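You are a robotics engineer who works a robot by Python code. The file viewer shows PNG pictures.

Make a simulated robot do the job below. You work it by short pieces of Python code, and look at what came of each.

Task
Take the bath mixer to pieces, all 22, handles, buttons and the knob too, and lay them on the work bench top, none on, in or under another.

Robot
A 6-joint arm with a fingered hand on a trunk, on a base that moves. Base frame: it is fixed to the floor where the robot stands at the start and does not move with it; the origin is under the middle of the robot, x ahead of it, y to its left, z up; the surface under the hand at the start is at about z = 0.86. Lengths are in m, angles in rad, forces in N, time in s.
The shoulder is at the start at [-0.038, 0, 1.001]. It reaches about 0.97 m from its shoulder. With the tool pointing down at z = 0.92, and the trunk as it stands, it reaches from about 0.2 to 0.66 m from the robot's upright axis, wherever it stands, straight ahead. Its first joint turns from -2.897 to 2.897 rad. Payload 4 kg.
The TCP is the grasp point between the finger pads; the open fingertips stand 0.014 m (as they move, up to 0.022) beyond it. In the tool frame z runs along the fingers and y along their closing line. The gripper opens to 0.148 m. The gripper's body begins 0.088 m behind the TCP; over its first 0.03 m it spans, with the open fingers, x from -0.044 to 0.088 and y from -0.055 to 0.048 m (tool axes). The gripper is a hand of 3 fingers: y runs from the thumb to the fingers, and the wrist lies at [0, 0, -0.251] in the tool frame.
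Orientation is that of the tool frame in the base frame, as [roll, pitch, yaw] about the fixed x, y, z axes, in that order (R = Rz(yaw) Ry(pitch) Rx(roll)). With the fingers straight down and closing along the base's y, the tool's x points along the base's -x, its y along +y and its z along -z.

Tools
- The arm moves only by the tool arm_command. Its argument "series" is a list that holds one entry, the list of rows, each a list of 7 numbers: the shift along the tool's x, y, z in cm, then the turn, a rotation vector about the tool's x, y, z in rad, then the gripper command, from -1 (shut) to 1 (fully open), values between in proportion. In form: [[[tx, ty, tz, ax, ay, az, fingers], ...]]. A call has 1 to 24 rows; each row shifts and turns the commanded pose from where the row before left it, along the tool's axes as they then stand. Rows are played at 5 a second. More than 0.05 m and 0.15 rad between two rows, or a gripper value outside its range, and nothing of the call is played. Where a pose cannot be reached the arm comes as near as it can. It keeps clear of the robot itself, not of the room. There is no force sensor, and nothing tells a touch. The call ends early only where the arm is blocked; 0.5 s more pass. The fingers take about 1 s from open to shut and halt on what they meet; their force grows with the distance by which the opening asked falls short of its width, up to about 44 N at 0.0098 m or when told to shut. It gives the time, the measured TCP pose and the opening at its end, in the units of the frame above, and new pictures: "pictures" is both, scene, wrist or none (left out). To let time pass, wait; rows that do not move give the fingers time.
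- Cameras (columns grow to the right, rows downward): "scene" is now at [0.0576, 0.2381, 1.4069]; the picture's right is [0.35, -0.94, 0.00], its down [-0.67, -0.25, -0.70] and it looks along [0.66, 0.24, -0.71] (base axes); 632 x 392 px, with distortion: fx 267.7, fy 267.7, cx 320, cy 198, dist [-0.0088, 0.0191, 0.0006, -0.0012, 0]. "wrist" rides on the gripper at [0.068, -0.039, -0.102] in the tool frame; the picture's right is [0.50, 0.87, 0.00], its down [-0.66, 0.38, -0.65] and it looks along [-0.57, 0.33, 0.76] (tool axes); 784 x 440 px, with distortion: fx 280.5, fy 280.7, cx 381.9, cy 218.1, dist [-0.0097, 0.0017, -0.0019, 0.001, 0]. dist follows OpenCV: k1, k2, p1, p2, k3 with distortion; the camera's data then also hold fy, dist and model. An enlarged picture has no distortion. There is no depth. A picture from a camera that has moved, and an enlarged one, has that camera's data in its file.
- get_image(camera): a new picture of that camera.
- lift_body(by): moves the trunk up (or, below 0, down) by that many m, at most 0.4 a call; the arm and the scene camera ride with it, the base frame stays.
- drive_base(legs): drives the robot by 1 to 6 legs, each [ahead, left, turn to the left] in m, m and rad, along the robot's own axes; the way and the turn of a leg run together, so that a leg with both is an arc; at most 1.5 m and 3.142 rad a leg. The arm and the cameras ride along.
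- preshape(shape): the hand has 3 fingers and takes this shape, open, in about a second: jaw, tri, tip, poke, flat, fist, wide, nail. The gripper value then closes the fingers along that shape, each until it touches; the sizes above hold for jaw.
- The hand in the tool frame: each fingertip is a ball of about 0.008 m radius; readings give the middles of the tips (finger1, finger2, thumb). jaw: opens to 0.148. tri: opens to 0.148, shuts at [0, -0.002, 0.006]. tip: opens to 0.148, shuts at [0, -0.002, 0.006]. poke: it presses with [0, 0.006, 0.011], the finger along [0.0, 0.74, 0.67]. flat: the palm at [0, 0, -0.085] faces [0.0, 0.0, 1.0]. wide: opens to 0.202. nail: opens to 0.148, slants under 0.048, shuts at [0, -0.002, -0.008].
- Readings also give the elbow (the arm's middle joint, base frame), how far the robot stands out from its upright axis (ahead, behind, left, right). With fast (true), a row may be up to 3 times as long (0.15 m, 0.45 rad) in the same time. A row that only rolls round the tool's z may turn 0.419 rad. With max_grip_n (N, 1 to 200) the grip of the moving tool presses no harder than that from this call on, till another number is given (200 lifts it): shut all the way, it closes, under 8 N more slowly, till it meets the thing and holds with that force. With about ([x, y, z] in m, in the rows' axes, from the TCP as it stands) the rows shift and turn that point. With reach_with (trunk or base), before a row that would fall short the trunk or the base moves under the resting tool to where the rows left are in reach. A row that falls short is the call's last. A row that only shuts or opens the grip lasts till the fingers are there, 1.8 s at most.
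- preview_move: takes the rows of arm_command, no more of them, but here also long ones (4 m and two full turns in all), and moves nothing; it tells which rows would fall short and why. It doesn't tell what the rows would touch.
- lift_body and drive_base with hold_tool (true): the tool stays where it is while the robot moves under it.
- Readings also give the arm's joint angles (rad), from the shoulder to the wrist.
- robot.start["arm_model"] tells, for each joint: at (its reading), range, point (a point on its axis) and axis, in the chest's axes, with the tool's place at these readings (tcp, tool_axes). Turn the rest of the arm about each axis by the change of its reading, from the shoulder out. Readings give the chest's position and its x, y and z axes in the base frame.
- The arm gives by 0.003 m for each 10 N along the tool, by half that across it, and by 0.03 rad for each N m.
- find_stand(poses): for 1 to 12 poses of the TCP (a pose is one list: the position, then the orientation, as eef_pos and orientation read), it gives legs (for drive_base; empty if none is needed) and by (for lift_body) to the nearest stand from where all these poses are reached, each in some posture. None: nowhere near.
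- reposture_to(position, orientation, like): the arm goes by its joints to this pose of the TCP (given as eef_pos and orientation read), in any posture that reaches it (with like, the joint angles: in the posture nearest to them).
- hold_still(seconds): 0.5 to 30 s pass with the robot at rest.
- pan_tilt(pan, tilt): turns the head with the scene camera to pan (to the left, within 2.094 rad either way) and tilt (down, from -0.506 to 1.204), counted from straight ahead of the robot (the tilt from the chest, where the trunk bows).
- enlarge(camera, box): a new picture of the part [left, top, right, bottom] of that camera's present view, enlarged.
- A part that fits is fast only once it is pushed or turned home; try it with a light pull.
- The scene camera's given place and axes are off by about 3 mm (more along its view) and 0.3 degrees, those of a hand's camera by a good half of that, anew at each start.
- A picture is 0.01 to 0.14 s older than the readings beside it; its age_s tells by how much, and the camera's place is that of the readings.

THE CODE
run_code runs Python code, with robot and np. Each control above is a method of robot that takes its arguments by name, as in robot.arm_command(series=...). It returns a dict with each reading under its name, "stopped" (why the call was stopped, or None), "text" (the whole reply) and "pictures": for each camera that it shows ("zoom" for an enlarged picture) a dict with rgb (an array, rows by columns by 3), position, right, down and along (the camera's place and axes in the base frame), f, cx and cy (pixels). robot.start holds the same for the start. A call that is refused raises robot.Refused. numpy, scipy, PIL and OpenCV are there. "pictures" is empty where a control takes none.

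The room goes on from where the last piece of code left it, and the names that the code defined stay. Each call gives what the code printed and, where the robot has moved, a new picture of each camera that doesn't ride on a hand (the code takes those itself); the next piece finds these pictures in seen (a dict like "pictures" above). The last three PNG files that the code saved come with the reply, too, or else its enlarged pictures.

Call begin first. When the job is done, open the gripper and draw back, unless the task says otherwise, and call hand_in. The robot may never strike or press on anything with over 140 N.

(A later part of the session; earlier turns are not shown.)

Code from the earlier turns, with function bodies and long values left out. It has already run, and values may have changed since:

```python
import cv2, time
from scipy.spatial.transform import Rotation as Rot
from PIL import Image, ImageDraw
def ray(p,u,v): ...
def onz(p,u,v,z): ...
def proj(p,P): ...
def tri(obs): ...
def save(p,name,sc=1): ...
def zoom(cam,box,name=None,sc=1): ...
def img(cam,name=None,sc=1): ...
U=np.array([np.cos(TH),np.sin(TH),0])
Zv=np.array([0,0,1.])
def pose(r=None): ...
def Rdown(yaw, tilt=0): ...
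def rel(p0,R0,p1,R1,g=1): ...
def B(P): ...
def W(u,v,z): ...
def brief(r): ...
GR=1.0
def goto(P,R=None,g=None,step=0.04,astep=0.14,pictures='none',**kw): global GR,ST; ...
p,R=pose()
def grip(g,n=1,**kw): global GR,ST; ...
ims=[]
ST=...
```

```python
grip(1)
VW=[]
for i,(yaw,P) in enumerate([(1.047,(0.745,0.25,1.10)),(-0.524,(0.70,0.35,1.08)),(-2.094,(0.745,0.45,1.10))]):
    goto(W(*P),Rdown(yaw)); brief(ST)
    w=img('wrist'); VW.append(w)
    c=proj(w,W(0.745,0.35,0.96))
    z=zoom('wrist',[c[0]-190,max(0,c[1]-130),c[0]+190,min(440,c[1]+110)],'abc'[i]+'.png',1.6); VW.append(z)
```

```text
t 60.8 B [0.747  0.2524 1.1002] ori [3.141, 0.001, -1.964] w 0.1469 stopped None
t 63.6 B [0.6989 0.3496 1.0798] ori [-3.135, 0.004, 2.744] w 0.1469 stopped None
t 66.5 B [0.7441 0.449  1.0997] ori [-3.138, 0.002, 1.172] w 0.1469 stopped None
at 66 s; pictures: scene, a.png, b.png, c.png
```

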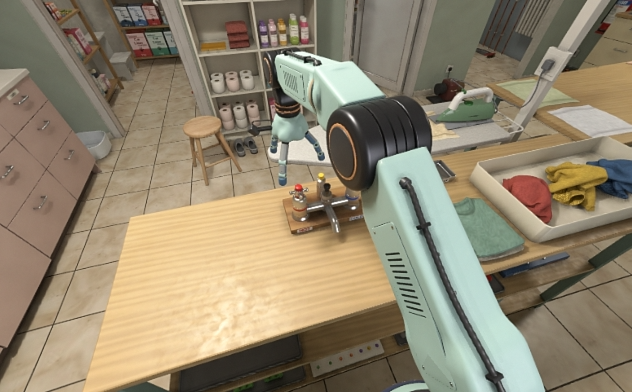

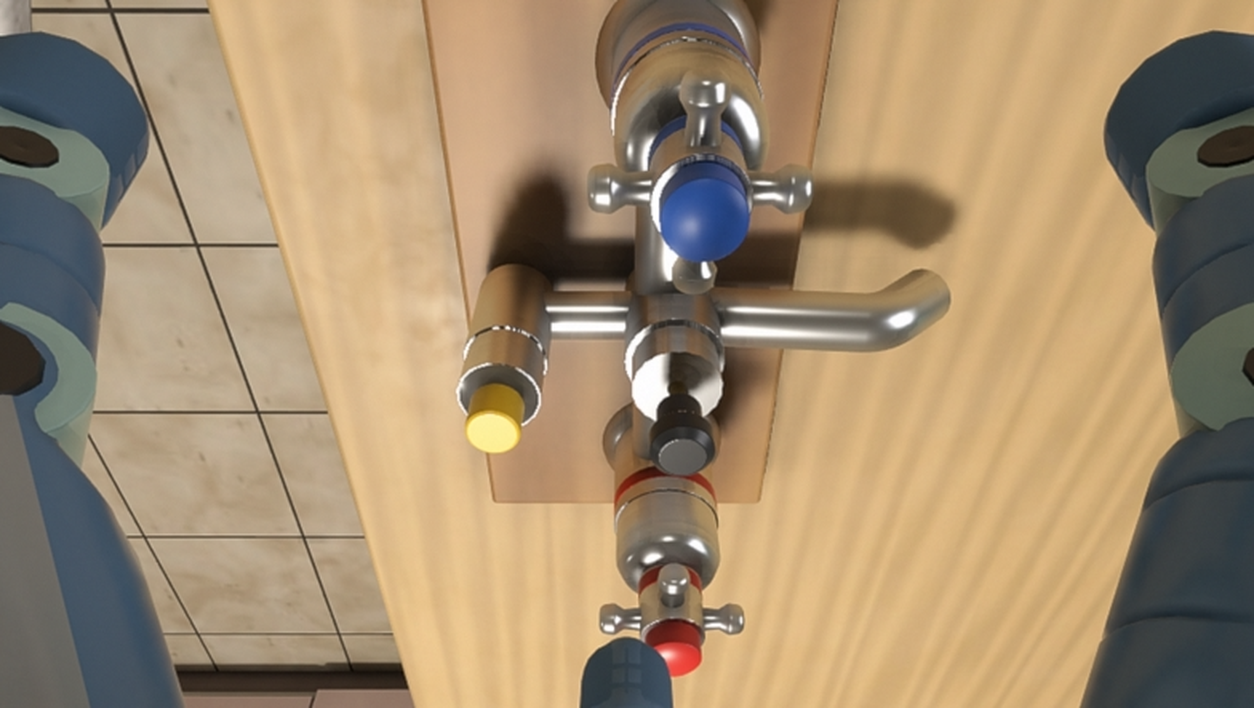

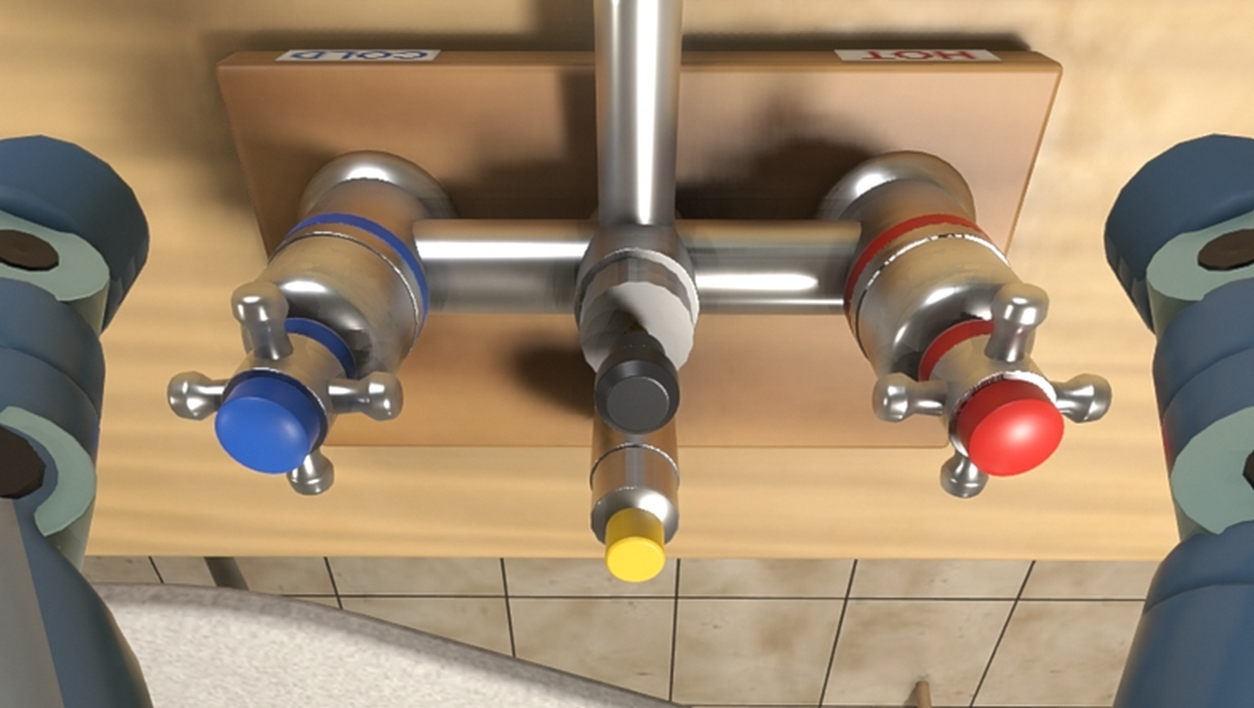

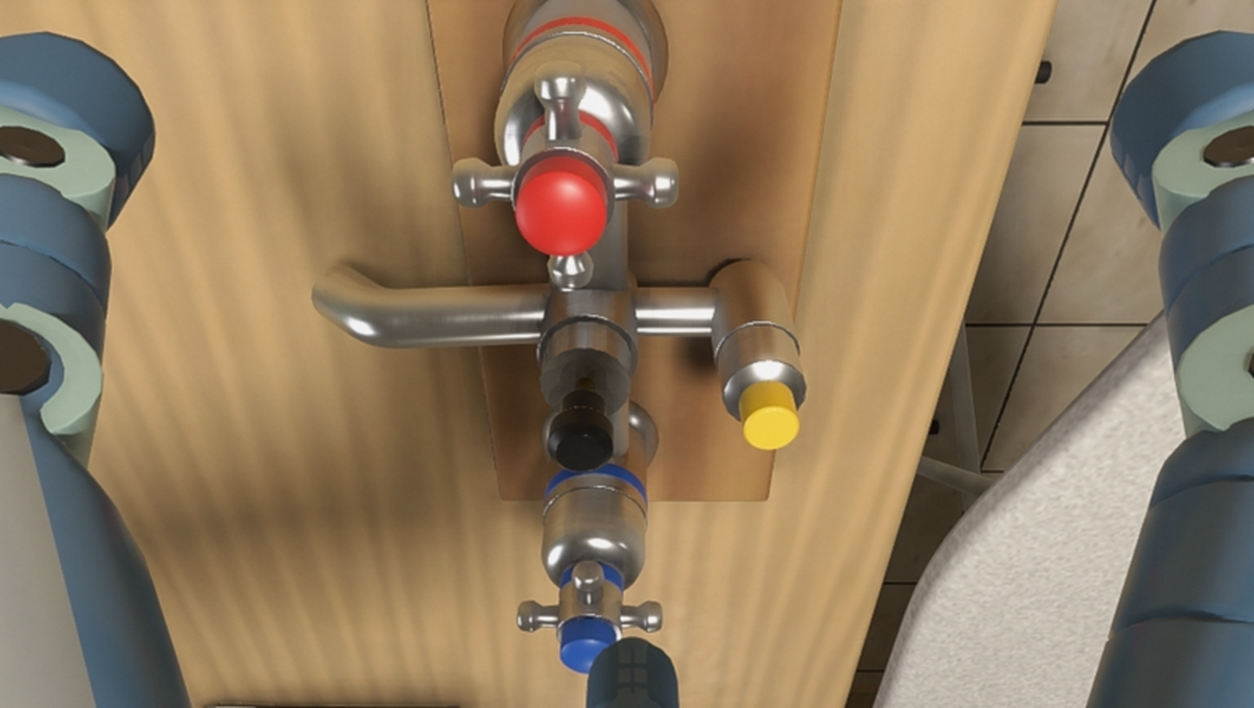

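```python
Za,Zb,Zc=VW[1],VW[3],VW[5]
def T(*obs,sc=1.6):
    X,e=tri([(p,(u+.5)/sc-.5,(v+.5)/sc-.5) for p,u,v in obs]); return B(X),e
print('yel',T((Za,493,431),(Zb,635,560),(Zc,771,428)))
print('knob',T((Za,682,454),(Zb,636,403),(Zc,581,447)))
print('blue',T((Za,705,219),(Zb,263,432),(Zc,587,650)))
print('red',T((Za,674,655),(Zb,1016,434),(Zc,561,214)))
print('blue arm far',T((Za,603,189),(Zb,310,473),(Zc,650,615)))
print('blue arm near',T((Za,797,189),(Zb,259,306),(Zc,529,615)))
print('red arm far',T((Za,612,619),(Zb,963,476),(Zc,663,183)))
print('red arm near',T((Za,733,619),(Zb,1020,307),(Zc,468,183)))
print('board',T((Za,761,501),(Zb,1061,67)),T((Zc,500,499),(Zb,218,70)))
for nm,Z,a,b,P in [('blue btn',Za,(661,215),(750,215),(0.728,0.262,1.017)),('yel',Zb,(605,558),(665,558),(0.7926,0.351,0.99)),('knob',Zb,(595,392),(679,392),(0.728,0.351,0.997)),('div cap',Zb,(580,330),(695,330),(0.728,0.351,0.965)),('outlet',Zb,(591,520),(679,520),(0.7926,0.351,0.975)),('shroud',Zc,(496,125),(652,125),(0.728,0.44,0.97)),('hub',Zc,(511,190),(616,190),(0.728,0.44,1.005))]:
    d=(W(*P)-Z['position'])@Z['along']; print(nm,(b[0]-a[0])/1.6/Z['f']*d)
```

```text
yel (array([0.7922, 0.3512, 0.9855]), [0.0009, 0.0007, 0.0003])
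knob (array([0.7286, 0.3513, 0.9965]), [0.0008, 0.001, 0.0005])
blue (array([0.728 , 0.2614, 1.0122]), [0.0005, 0.001, 0.0008])
red (array([0.7278, 0.4409, 1.0127]), [0.0011, 0.0013, 0.0006])
blue arm far (array([0.7528, 0.2613, 0.9947]), [0.0001, 0.0005, 0.0005])
blue arm near (array([0.7036, 0.2612, 0.9951]), [0.0013, 0.001, 0.0008])
red arm far (array([0.7526, 0.4409, 0.9951]), [0.0013, 0.0008, 0.0009])
red arm near (array([0.7032, 0.441 , 0.9952]), [0.001, 0.0011, 0.0003])
board (array([0.6734, 0.4848, 0.8821]), [0.0015, 0.0015]) (array([0.675 , 0.2187, 0.8839]), [0.0008, 0.0008])
blue btn 0.02141841337108382
yel 0.018764176693950127
knob 0.021430449260680974
div cap 0.03271370925855092
outlet 0.028731176428613767
shroud 0.04412990328145649
hub 0.026327683119662718
at 66 s; pictures: none, as the robot has not moved
```

```python
AX={'red':(0.728,0.441),'blue':(0.728,0.2612),'div':(0.7283,0.3512),'out':(0.7925,0.3512)}
def prev(P,R):
    p,R0=pose(); return robot.preview_move(series=[[rel(p,R0,P,R)]])['text'].split('\n')[0]
goto(W(0.58,0.40,1.12),Rdown(-0.524))
print(prev(W(0.56,0.35,1.0),Rdown(-0.524,0.5)))
goto(W(0.56,0.35,1.0),Rdown(-0.524,0.5)); brief(ST)
def sideview(w,ax,z0,z1,hw=0.045,name=None,ppm=6500):
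    # enlarged picture rectified on the upright plane through the axis, with scale
    A=W(*ax,0); d=A-np.array(w['position']); d[2]=0; d/=np.linalg.norm(d); rt=np.array([d[1],-d[0],0])
    cs=np.array([proj(w,A+rt*a+Zv*z) for a in(-hw,hw) for z in(z0,z1)])
    lo=np.clip(cs.min(0)-3,0,[783,439]);hi=np.clip(cs.max(0)+3,0,[784,440])
    Z=zoom('wrist',[lo[0],lo[1],hi[0],hi[1]])
    Wd=int(2*hw*ppm);Ht=int((z1-z0)*ppm)
    src=np.float32([proj(Z,A+rt*a+Zv*z) for a,z in[(-hw,z1),(hw,z1),(hw,z0),(-hw,z0)]])
    H=cv2.getPerspectiveTransform(src,np.float32([[0,0],[Wd,0],[Wd,Ht],[0,Ht]]))
    o=cv2.warpPerspective(Z['rgb'],H,(Wd,Ht),flags=cv2.INTER_CUBIC)
    im=Image.fromarray(o);dr=ImageDraw.Draw(im)
    for k in range(int(np.ceil(z0*200)),int(z1*200)+1):
        z=k/200;y=(z1-z)*ppm
        dr.line([0,y,14 if k%2 else 30,y],fill=(0,255,0));dr.line([Wd-(14 if k%2 else 30),y,Wd,y],fill=(0,255,0))
        if k%2==0: dr.text((32,y-5),'%.3f'%z,fill=(255,255,255))
    for k in range(-8,9):
        x=(hw+k*0.005)*ppm; dr.line([x,0,x,(25 if k==0 else 14 if k%2==0 else 7)],fill=(0,255,0))
    if name: im.save(name)
    el=np.degrees(np.arctan2(w['position'][2]-(z0+z1)/2,np.linalg.norm((A-w['position'])[:2])))
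    print('view elev %.1f'%el)
    return im
def hcat(ims,name):
    o=Image.new('RGB',(sum(i.width for i in ims),max(i.height for i in ims)));x=0
    for i in ims:o.paste(i,(x,0));x+=i.width
    o.save(name)
w=img('wrist','a.png',1.5)
hcat([sideview(w,AX[k],0.87,1.025,0.04) for k in('red','div','blue')],'b.png')
```

```text
every row is in reach
t 70.8 B [0.5609 0.3504 0.9983] ori [2.876, 0.423, 2.677] w 0.1469 stopped None
view elev 19.2
view elev 20.1
view elev 19.2
at 71 s; pictures: scene, a.png, b.png
```

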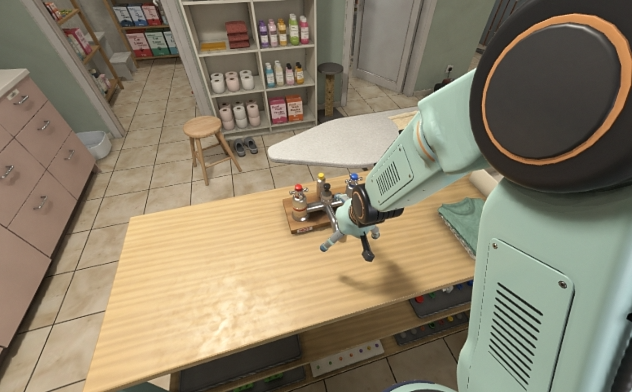

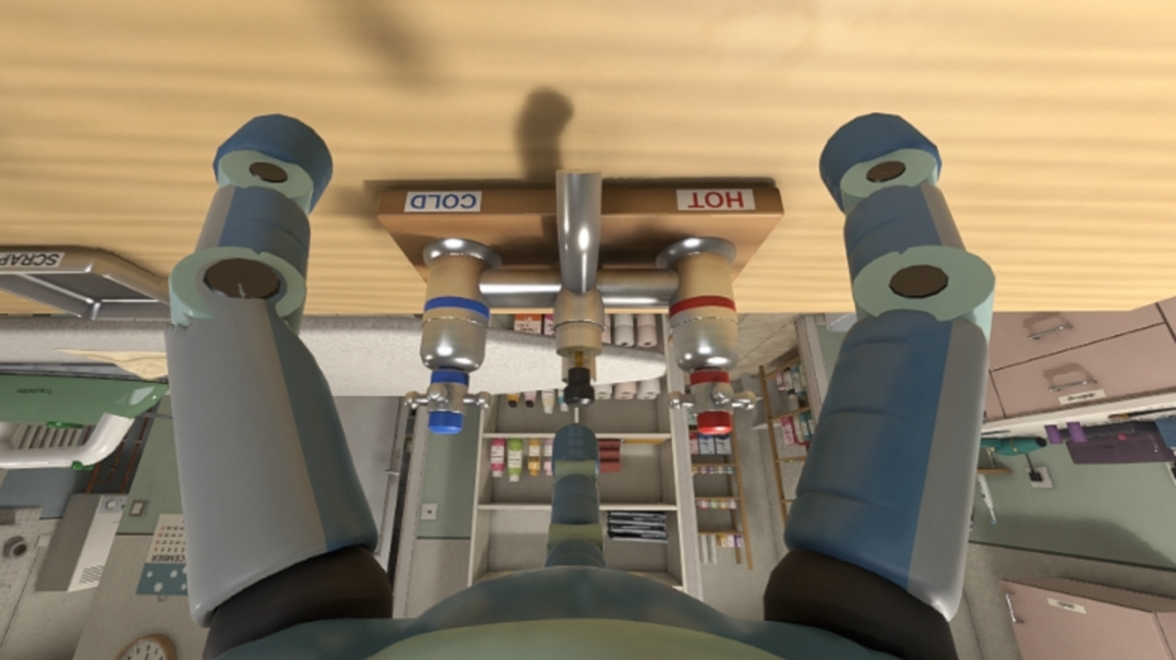

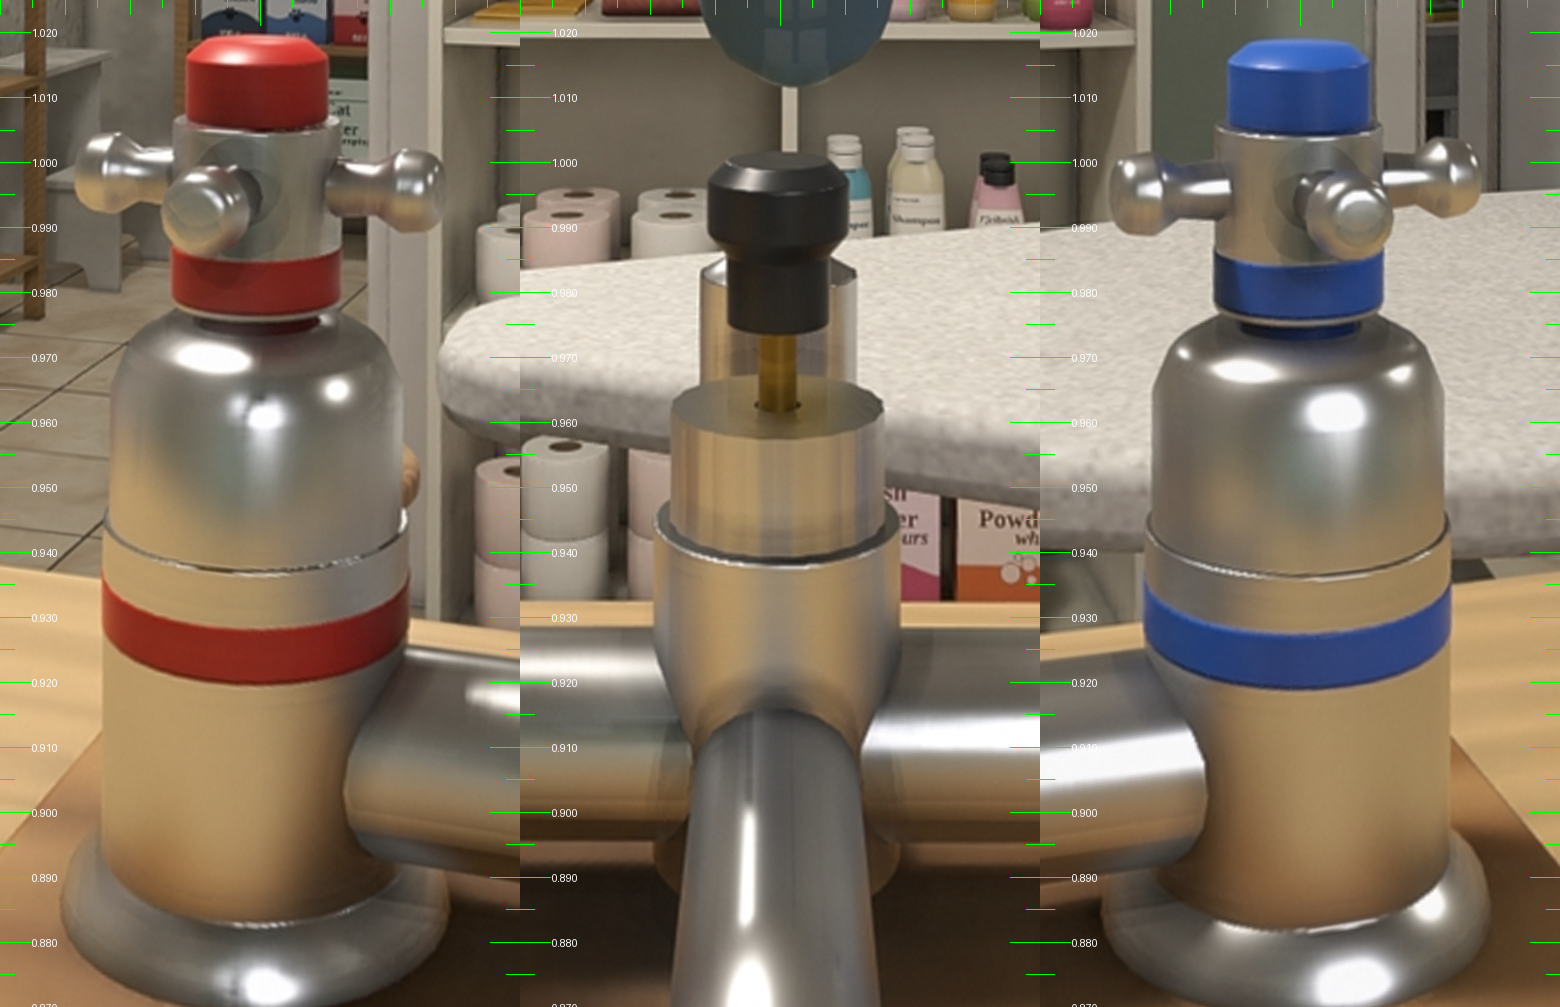

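```python
SV0=w
zz=zoom('wrist',[430,105,530,160],'a.png',1.5)
def gw(wd): return float(np.clip(wd/0.074-1,-1,1))
def err(P,R):
    p,R0=pose(); return B(p-P)*1000,(R0*R.inv()).as_rotvec()
def fine(P,R,n=2,tol=0.0005):
    for i in range(n):
        e,a=err(P,R)
        if np.linalg.norm(e)<tol*1000 and np.linalg.norm(a)<0.006: break
        goto(P,R)
    return err(P,R)
goto(W(0.58,0.40,1.10),Rdown(-0.262))
ST=robot.preshape(shape='tri');GR=1
R=Rdown(-0.262);P=W(*AX['red'],1.05)
goto(W(*AX['red'],1.09),R,g=gw(0.045)); goto(P,R); print(err(P,R))
for i in range(3):
    goto(P,R); print(err(P,R))
grip(GR,2); print(err(P,R), ST['fingertips'])
img('wrist','b.png',1.5)
```

```text
(array([-0.5407,  0.5831,  1.4   ]), array([0.0057, 0.0002, 0.0024]))
(array([ 1.8879, -0.9341, -1.2   ]), array([-0.0024,  0.0013,  0.0044]))
(array([ 0.2265, -0.5221,  0.9   ]), array([ 0.0008, -0.0062, -0.0046]))
(array([-1.1247, -0.0485,  0.2   ]), array([ 0.0013,  0.0049, -0.0036]))
(array([-1.3357, -0.1226,  0.3   ]), array([ 0.0013,  0.0049, -0.0046])) [[0.0262, 0.0157, 0.0052], [-0.0261, 0.0144, 0.0056], [0.0006, -0.03, 0.0066]]
at 78 s; pictures: scene, a.png, b.png
```

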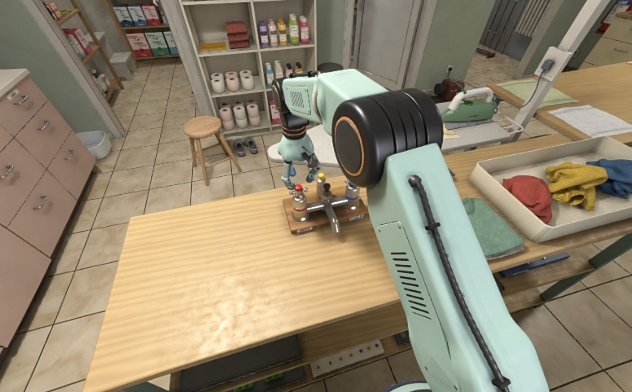

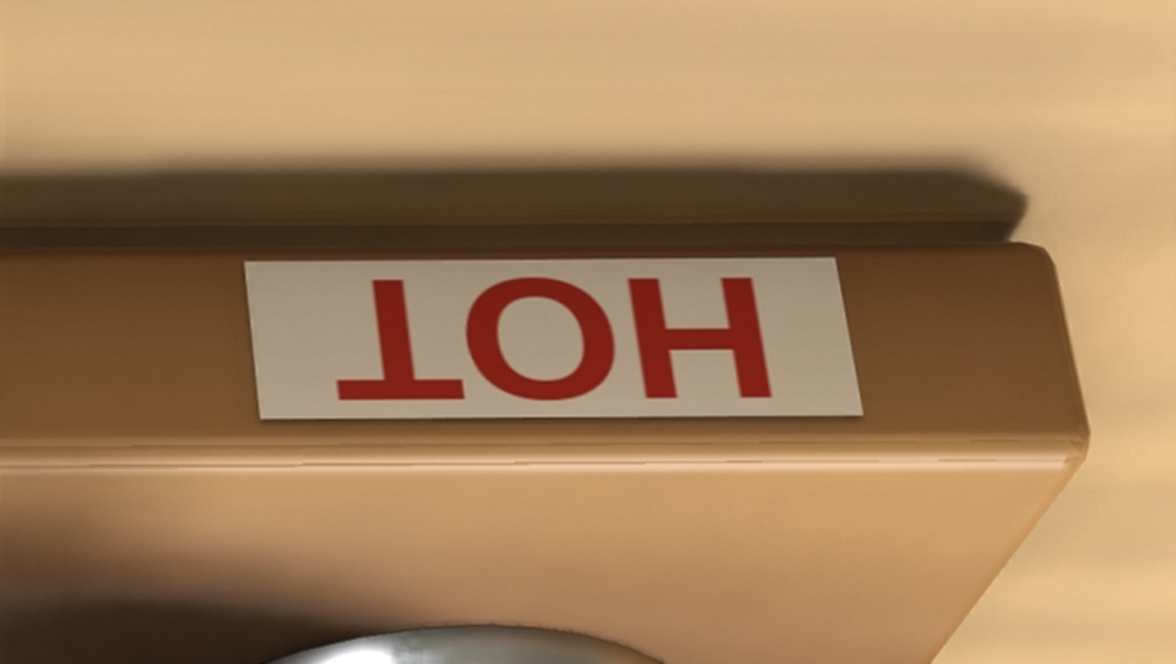

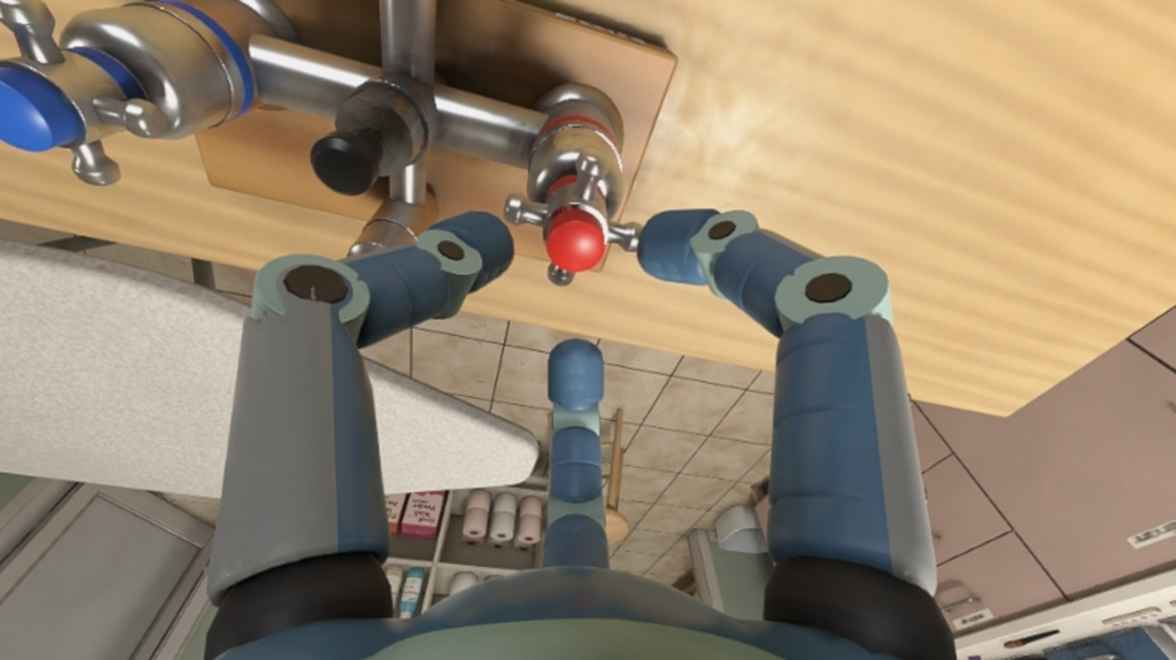

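```python
def onu(p,x,y,u,sc=1):
    o,d=ray(p,x/sc,y/sc); return B(o+d*(u-o@U)/(d@U))
print(onu(zz,900,240,0.674,1.5),onu(zz,900,455,0.674,1.5))
print('label corner',tri([(zz,836/1.5,258/1.5),(Zb,993/1.6,50/1.6)]))
CP,CR=pose()
LOG=[]
def goto(P,R=None,g=None,step=0.04,astep=0.14,k=0.25,**kw):
    global ST,GR,CP,CR
    p0,R0=CP,CR
    if R is None: R=R0
    if g is None: g=GR
    P=np.array(P,float)
    rv=(R0.inv()*R).as_rotvec()
    n=max(1,int(np.ceil(max(np.linalg.norm(P-p0)/step,np.linalg.norm(rv)/astep)-1e-6)))
    rows=[];pp,Rp=p0,R0
    for i in range(1,n+1):
        pi=p0+(P-p0)*i/n;Ri=R0*Rot.from_rotvec(rv*i/n)
        rows.append([float(x) for x in rel(pp,Rp,pi,Ri,g)]);pp,Rp=pi,Ri
    bad=False
    for j in range(0,n,24):
        ST=robot.arm_command(series=[rows[j:j+24]],**kw)
        if ST['stopped'] or 'out of reach' in ST['text']:
            print('STOPPED',ST['text']);bad=True;break
    GR=g
    p,Rm=pose(); e=p-P; a=(Rm*R.inv()).as_rotvec(); LOG.append((B(P),B(e)*1000,a))
    if bad: CP,CR=p,Rm
    else: CP=P+k*e; CR=Rot.from_rotvec(k*a)*R
    return not bad
def le(tag=''): print(tag,'cmd',LOG[-1][0],'err mm',LOG[-1][1].round(1),'rad',LOG[-1][2].round(3),'w',ST['gripper_width'])
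for z in [1.06,1.05,1.06,1.05,1.08,1.05,1.06,1.05,1.045,1.05]:
    goto(W(*AX['red'],z),Rdown(-0.262),k=0); le()
```

```text
[0.674  0.4736 0.8646] [0.674  0.4702 0.8864]
label corner (array([0.6084, 0.5487, 0.8676]), [0.0007, 0.0007])
 cmd [0.728 0.441 1.06 ] err mm [ 1.  -0.1  0.4] rad [ 0.001 -0.004  0.006] w 0.0459
 cmd [0.728 0.441 1.05 ] err mm [1.2 0.6 0.4] rad [ 0.001 -0.004  0.006] w 0.0459
 cmd [0.728 0.441 1.06 ] err mm [ 0.6  0.5 -0.3] rad [ 0.001 -0.006  0.004] w 0.0459
 cmd [0.728 0.441 1.05 ] err mm [0.5 0.  0.5] rad [ 0.001 -0.004  0.004] w 0.0459
 cmd [0.728 0.441 1.08 ] err mm [-0.6 -0.  -0.1] rad [ 0.001 -0.004  0.006] w 0.0459
 cmd [0.728 0.441 1.05 ] err mm [ 2.  -1.  -0.6] rad [ 0.001 -0.004  0.004] w 0.0459
 cmd [0.728 0.441 1.06 ] err mm [ 0.1 -1.8  0.4] rad [ 0.001 -0.006  0.004] w 0.0459
 cmd [0.728 0.441 1.05 ] err mm [ 0.1 -0.1 -0.7] rad [ 0.001 -0.004  0.006] w 0.0459
 cmd [0.728 0.441 1.045] err mm [ 0.1 -0.9  0.6] rad [ 0.001 -0.004  0.004] w 0.0459
 cmd [0.728 0.441 1.05 ] err mm [-1.2 -1.2  0.9] rad [ 0.001 -0.004  0.004] w 0.0459
at 83 s; pictures: scene
```

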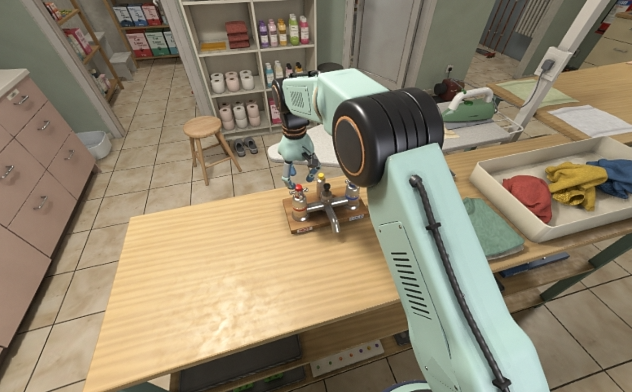

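```python
def wz(name=None,box=(263,110,503,290)):
    z=zoom('wrist',box); im=Image.fromarray(z['rgb']).rotate(180)
    if name: im.save(name)
    return im
def dz(d,step=0.004,k=0,**kw):
    ok=goto(CP+Zv*d,CR,step=step,k=k,**kw); le('dz%+.3f'%d); return ok
def tips():
    t=np.array(ST['fingertips']); return 'r',(np.hypot(t[:,0],t[:,1])*1000).round(1),'z',(t[:,2]*1000).round(1),'w',ST['gripper_width']
R=Rdown(-0.262)
goto(W(*AX['red'],1.035),R,g=gw(0.038),k=0.5);goto(W(*AX['red'],1.0165),R,step=0.006);le()
i1=wz()
grip(-1,max_grip_n=10);print(tips(),err(CP,CR))
i2=wz()
dz(0.004,0.002);print(tips())
dz(0.006,0.002);print(tips())
i3=wz()
hcat([i1,i2,i3],'a.png')
```

```text
cmd [0.728  0.441  1.0165] err mm [ 0.2 -0.1  0.7] rad [ 0.001 -0.004  0.006] w 0.0377
('r', array([19.9, 20.1, 18.9]), 'z', array([6.2, 8.1, 7. ]), 'w', 0.0193) (array([1.1629, 0.0875, 2.325 ]), array([ 0.0026, -0.0124,  0.0048]))
dz+0.004 cmd [0.728  0.441  1.0207] err mm [ 1.7 -0.8 -1.5] rad [ 0.001 -0.003  0.004] w 0.0166
('r', array([18. , 13.8, 17.8]), 'z', array([4.5, 6.3, 6.3]), 'w', 0.0166)
dz+0.006 cmd [0.728  0.441  1.0267] err mm [ 0.1  0.3 -0.6] rad [ 0.001 -0.003  0.004] w 0.0166
('r', array([18. , 13.8, 17.8]), 'z', array([4.5, 6.3, 6.3]), 'w', 0.0166)
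at 88 s; pictures: scene
```

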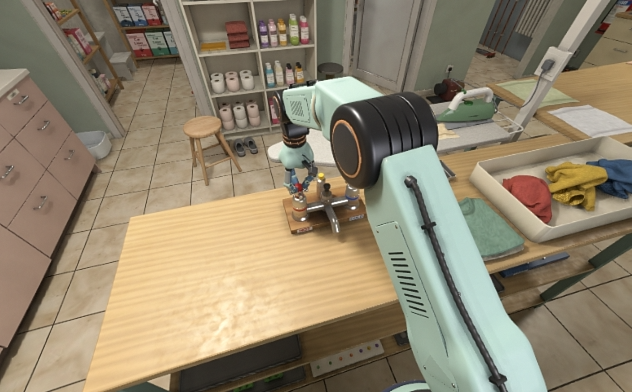

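View /workdir/runs/start0/a.png

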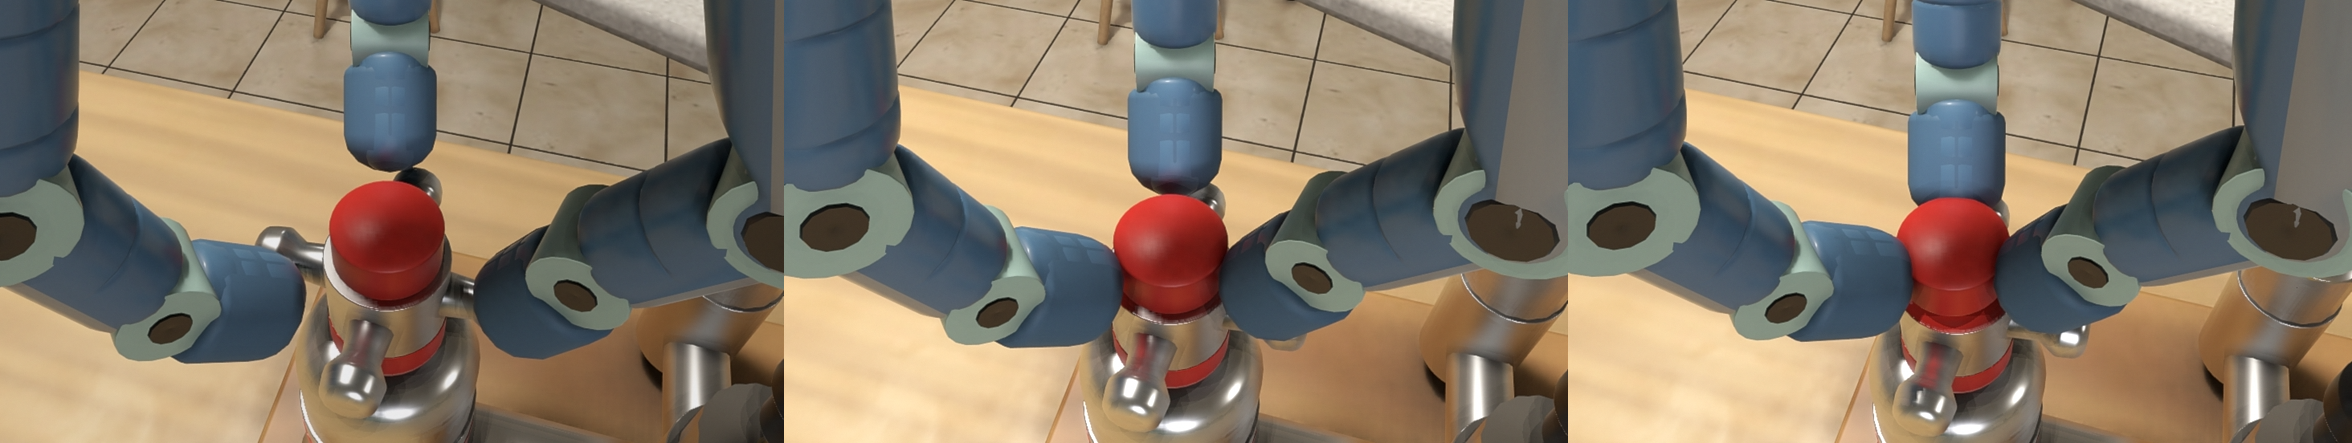

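```python
def hcat(ims,name,mw=1560):
    o=Image.new('RGB',(sum(i.width for i in ims),max(i.height for i in ims)));x=0
    for i in ims:o.paste(i,(x,0));x+=i.width
    if o.width>mw: o=o.resize((mw,int(o.height*mw/o.width)),Image.LANCZOS)
    o.save(name)
def sz(P=None,half=26):
    s=img('scene'); c=proj(s,CP if P is None else P)
    z=zoom('scene',[c[0]-half*1.6,c[1]-half,c[0]+half*1.6,c[1]+half]); globals()['LZ']=z
    return Image.fromarray(z['rgb'])
dz(0.012,0.003); i1=wz()
dz(0.02,0.005); i2=wz(); print(tips())
hcat([i1,i2],'a.png'); sz(CP-Zv*0.02,32).save('b.png')
```

```text
dz+0.012 cmd [0.728  0.441  1.0387] err mm [0.3 0.6 0.8] rad [ 0.001 -0.003  0.004] w 0.0166
dz+0.020 cmd [0.728  0.441  1.0587] err mm [ 0.1  0.3 -0.1] rad [ 0.001 -0.005  0.004] w 0.0163
('r', array([18. , 13.8, 17.8]), 'z', array([4.5, 6.3, 6.3]), 'w', 0.0163)
at 91 s; pictures: scene, a.png, b.png
```

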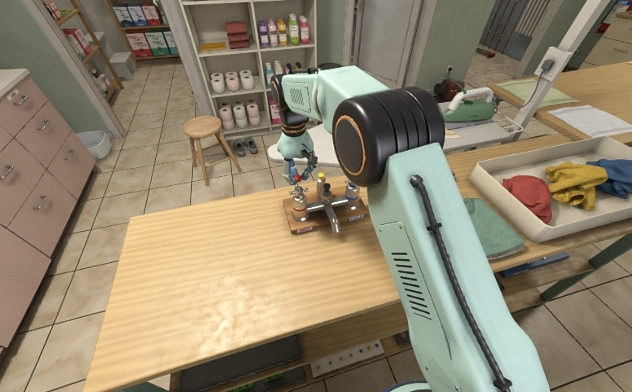

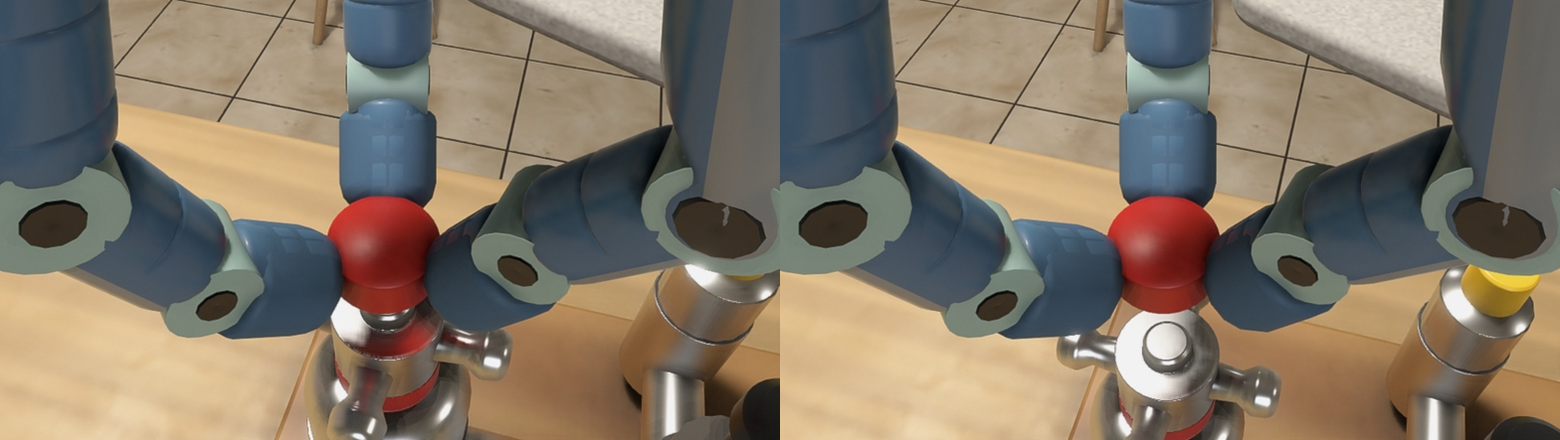

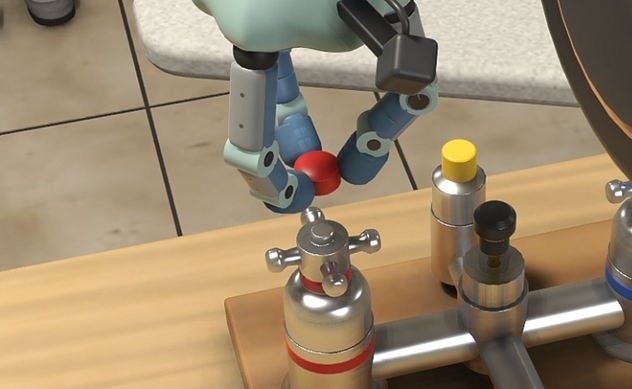

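```python
dz(0.02,0.02)
goto(W(0.48,0.76,1.06),Rdown(-0.262),step=0.03);le()
goto(W(0.48,0.76,0.90),Rdown(-0.262),step=0.025);le()
goto(W(0.48,0.76,0.885),Rdown(-0.262),step=0.006);le()
for i in range(6):
    dz(-0.002,0.002); print(tips())
    if LOG[-1][1][2]>1.8: break
hcat([wz(),sz()],'a.png')
```

```text
dz+0.020 cmd [0.728  0.441  1.0787] err mm [ 0.7 -0.4 -0.8] rad [ 0.001 -0.005  0.006] w 0.0164
 cmd [0.48 0.76 1.06] err mm [-1.  -0.1 -0.1] rad [-0.001  0.     0.003] w 0.0166
 cmd [0.48 0.76 0.9 ] err mm [-0.7 -1.2 -2.1] rad [-0.     0.001  0.003] w 0.0166
 cmd [0.48  0.76  0.885] err mm [ 0.2 -0.2 -0.7] rad [-0.     0.001 -0.004] w 0.0166
dz-0.002 cmd [0.48   0.7599 0.8828] err mm [ 0.9 -0.6  1.1] rad [-0.     0.001 -0.003] w 0.0166
('r', array([19. , 13.8, 17.8]), 'z', array([5.2, 6.3, 6.3]), 'w', 0.0166)
dz-0.002 cmd [0.48   0.7599 0.8808] err mm [-0.1 -0.4  0.5] rad [-0.     0.001 -0.003] w 0.0166
('r', array([19. , 13.8, 17.8]), 'z', array([5.2, 6.3, 6.3]), 'w', 0.0166)
dz-0.002 cmd [0.48   0.7599 0.8788] err mm [ 0.3 -1.6  1.6] rad [-0.     0.001 -0.003] w 0.0166
('r', array([19. , 13.8, 17.8]), 'z', array([5.2, 6.3, 6.3]), 'w', 0.0166)
dz-0.002 cmd [0.48   0.7599 0.8768] err mm [ 0.3 -0.9 -0.2] rad [-0.     0.001 -0.003] w 0.0166
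('r', array([19. , 13.8, 17.8]), 'z', array([5.2, 6.3, 6.3]), 'w', 0.0166)
dz-0.002 cmd [0.48   0.7599 0.8748] err mm [ 0.8 -0.2  1.2] rad [-0.    -0.    -0.003] w 0.017
('r', array([17.6, 13.8, 17.8]), 'z', array([5.3, 6.3, 6.3]), 'w', 0.017)
dz-0.002 cmd [0.48   0.7599 0.8728] err mm [1.  0.  3.2] rad [ 0.003 -0.004 -0.002] w 0.017
('r', array([17.2, 13.8, 17.8]), 'z', array([5.5, 6.3, 6.3]), 'w', 0.017)
at 101 s; pictures: scene, a.png
```

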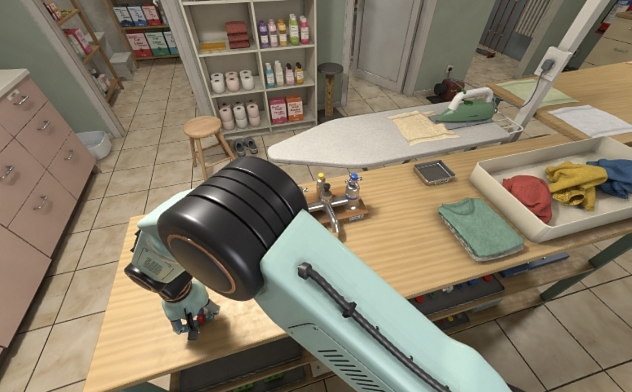

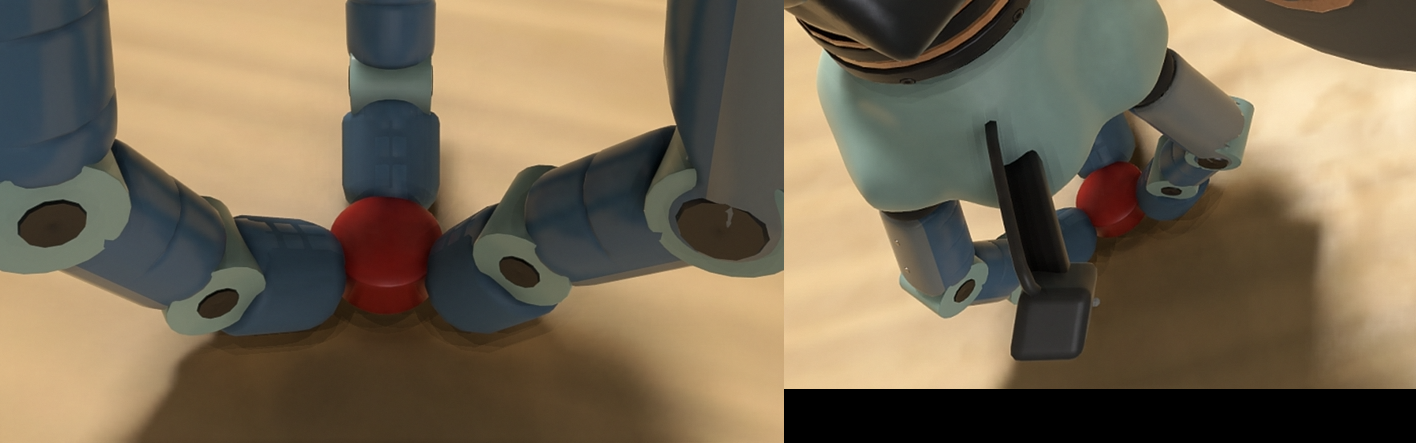

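```python
BZ=0.861
def release(wd):
    global ST,GR
    w0=ST['gripper_width']
    ws=[w0+0.003,w0+0.007,(w0+0.007+wd)/2,wd]
    ST=robot.arm_command(series=[[[0,0,0,0,0,0,gw(x)] for x in ws]]); GR=gw(wd)
dz(0.0035,0.002); release(0.042); i1=wz()
dz(0.03,0.008); i2=wz()
goto(W(0.48,0.76,1.07),Rdown(-0.262))
R=Rdown(-0.262)
goto(W(*AX['blue'],1.07),R,g=gw(0.038));goto(W(*AX['blue'],1.035),R,step=0.015,k=0.4);goto(W(*AX['blue'],1.019),R,step=0.006);le()
i3=wz()
grip(-1,max_grip_n=10);print(tips(),err(CP,CR))
dz(0.004,0.002);print(tips())
dz(0.008,0.002);print(tips())
dz(0.03,0.008);print(tips())
i4=wz()
hcat([i1,i2],'a.png');hcat([i3,i4],'b.png')
```

```text
dz+0.004 cmd [0.48   0.7599 0.8763] err mm [ 0.7 -0.1  0.2] rad [ 0.002 -0.001 -0.002] w 0.017
dz+0.030 cmd [0.48   0.7599 0.9063] err mm [ 0.4 -0.2  0.3] rad [ 0.001  0.003 -0.002] w 0.0413
 cmd [0.728  0.2612 1.019 ] err mm [-2.4 -0.9  0.4] rad [ 0.001  0.003 -0.003] w 0.0377
('r', array([15.9, 17.6, 15. ]), 'z', array([6. , 6.1, 5.6]), 'w', 0.0171) (array([-1.6308, -0.7118, -0.1   ]), array([ 0.0007,  0.0022, -0.0019]))
dz+0.004 cmd [0.7274 0.261  1.0231] err mm [ 0.1 -0.   0.9] rad [ 0.     0.    -0.002] w 0.0168
('r', array([15.9, 17.3, 15. ]), 'z', array([6. , 5.1, 5.6]), 'w', 0.0168)
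dz+0.008 cmd [0.7274 0.261  1.0311] err mm [0.  0.4 0.6] rad [ 0.001  0.002 -0.002] w 0.0169
('r', array([15.9, 17.3, 15. ]), 'z', array([6. , 5.1, 5.6]), 'w', 0.0169)
dz+0.030 cmd [0.7274 0.261  1.0611] err mm [-0.2  0.   0.1] rad [ 0.001  0.002 -0.002] w 0.0166
('r', array([15.9, 17.1, 16.2]), 'z', array([6. , 6.8, 5. ]), 'w', 0.0166)
at 116 s; pictures: scene, a.png, b.png
```

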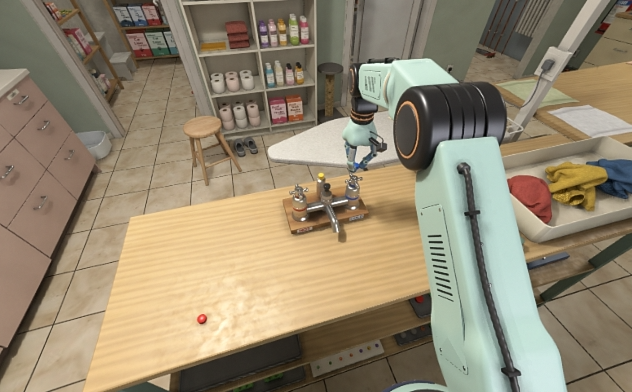

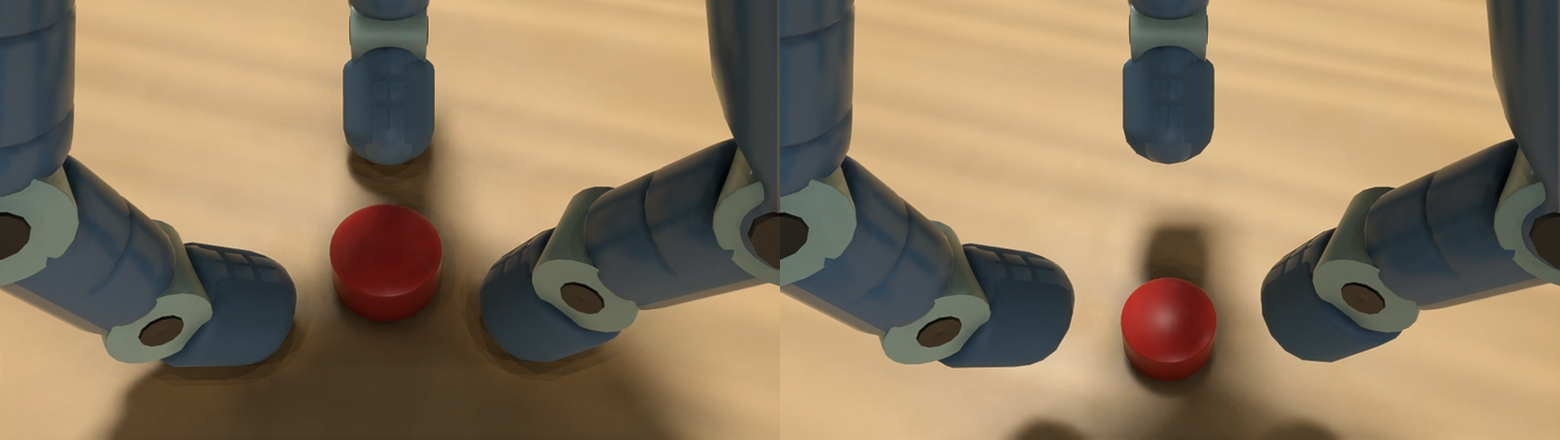

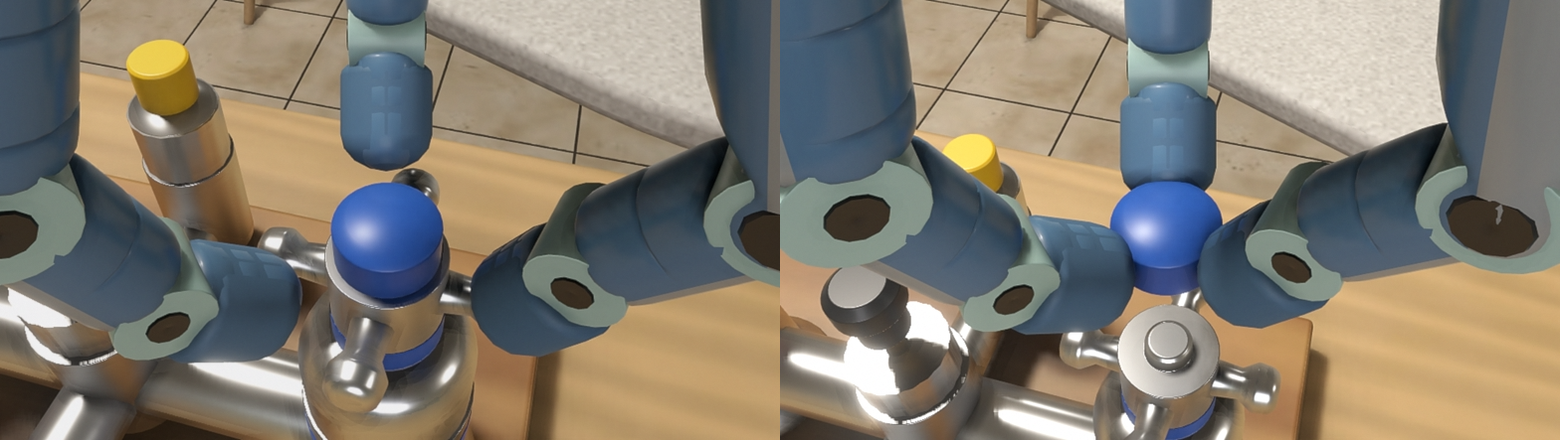

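```python
PLACED={'red button':(0.48,0.76)}
def place(name,u,v,hang,wd,yaw=None,zsafe=1.08,probe=True,under=0.004):
    # hang: how far the lowest point (part or fingertip) is under the TCP
    R=CR if yaw is None else Rdown(yaw)
    if CP[2]<zsafe-0.002: goto(np.r_[CP[:2],zsafe],CR,step=0.02,k=0)
    goto(W(u,v,max(zsafe,CP[2])),R,step=0.03,astep=0.12)
    zt=BZ+hang
    goto(W(u,v,zt+0.025),R,step=0.025); goto(W(u,v,zt+0.006),R,step=0.007,k=0.15);le()
    if probe:
        es=[]
        while CP[2]>zt-under:
            goto(CP-Zv*0.0015,CR,k=0); e=LOG[-1][1][2]; es.append(round(e,1))
            if e>2.0 or (len(es)>1 and e>1.2 and es[-2]>1.0): break
        zc=CP[2]+max(0,es[-1])/1000
        print('errs',es,'contact z %.4f expected %.4f'%(zc,zt))
        if es[-1]>1.0: goto(np.r_[CP[:2],zc],CR,k=0)
    else: goto(W(u,v,zt),R,step=0.003,k=0)
    i1=wz(); release(wd)
    goto(CP+Zv*0.02,CR,step=0.007,k=0); goto(CP+Zv*0.04,CR,step=0.02); i2=wz()
    goto(np.r_[CP[:2],1.06],CR)
    PLACED[name]=(u,v)
    return [i1,i2]
def sidepose(v=0.35):
    if CP[2]<1.07: goto(np.r_[CP[:2],1.08],CR)
    goto(W(0.56,v,1.08),Rdown(-0.524,0.2),g=1); goto(W(0.56,v,1.0),Rdown(-0.524,0.5))
    return img('wrist')
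def unside():
    goto(W(0.56,B(CP)[1],1.09),Rdown(-0.4))
ims=place('blue button',0.48,0.06,0.0145,0.042)
hcat(ims,'a.png')
w=sidepose(0.33)
hcat([sideview(w,AX[k],0.93,1.025,0.04) for k in('red','out','blue')],'b.png')
```

```text
cmd [0.48   0.06   0.8815] err mm [ 0.9 -1.2  1. ] rad [-0.001 -0.005  0.003] w 0.0166
errs [np.float64(0.7), np.float64(-0.5), np.float64(-0.9), np.float64(0.2), np.float64(0.8), np.float64(2.2)] contact z 0.8749 expected 0.8755
STOPPED time: 133.9
eef_pos: [0.5136, 0.3949, 1.0063]
orientation: [2.897, 0.407, 2.697]
gripper_width: 0.146
shape: tri
fingertips: [[0.0708, 0.0409, 0.0061], [-0.0706, 0.041, 0.0052], [-0.0005, -0.082, 0.0058]]
joint angles: [0.07, 0.213, 0.0, 2.325, 0.607, 0.063, -1.723]
elbow: [0.1966, 0.3731, 1.512]
out of reach, approached as far as the arm can: row 3 (row 3: the arm can't take that pose from this posture; short by 0.007 m and 0.017 rad)
joints allow a turn about the tool's z of: [5.061, -1.396]
trunk travel left (down, up): [-0.309, 0.008]
robot x, y, heading: [0.0612, 0.3654, 0.115]
stands out: [0.54, 0.26, 0.353, 0.26]
chest position: [0.0213, 0.3594, 1.1654]
chest axes: [[0.9896, 0.1182, -0.0822], [-0.1186, 0.9929, 0.0], [0.0816, 0.0097, 0.9966]]
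head pan, tilt: [-0.278, 0.801]
view elev 15.2
view elev 13.4
view elev 15.9
at 134 s; pictures: scene, a.png, b.png
```

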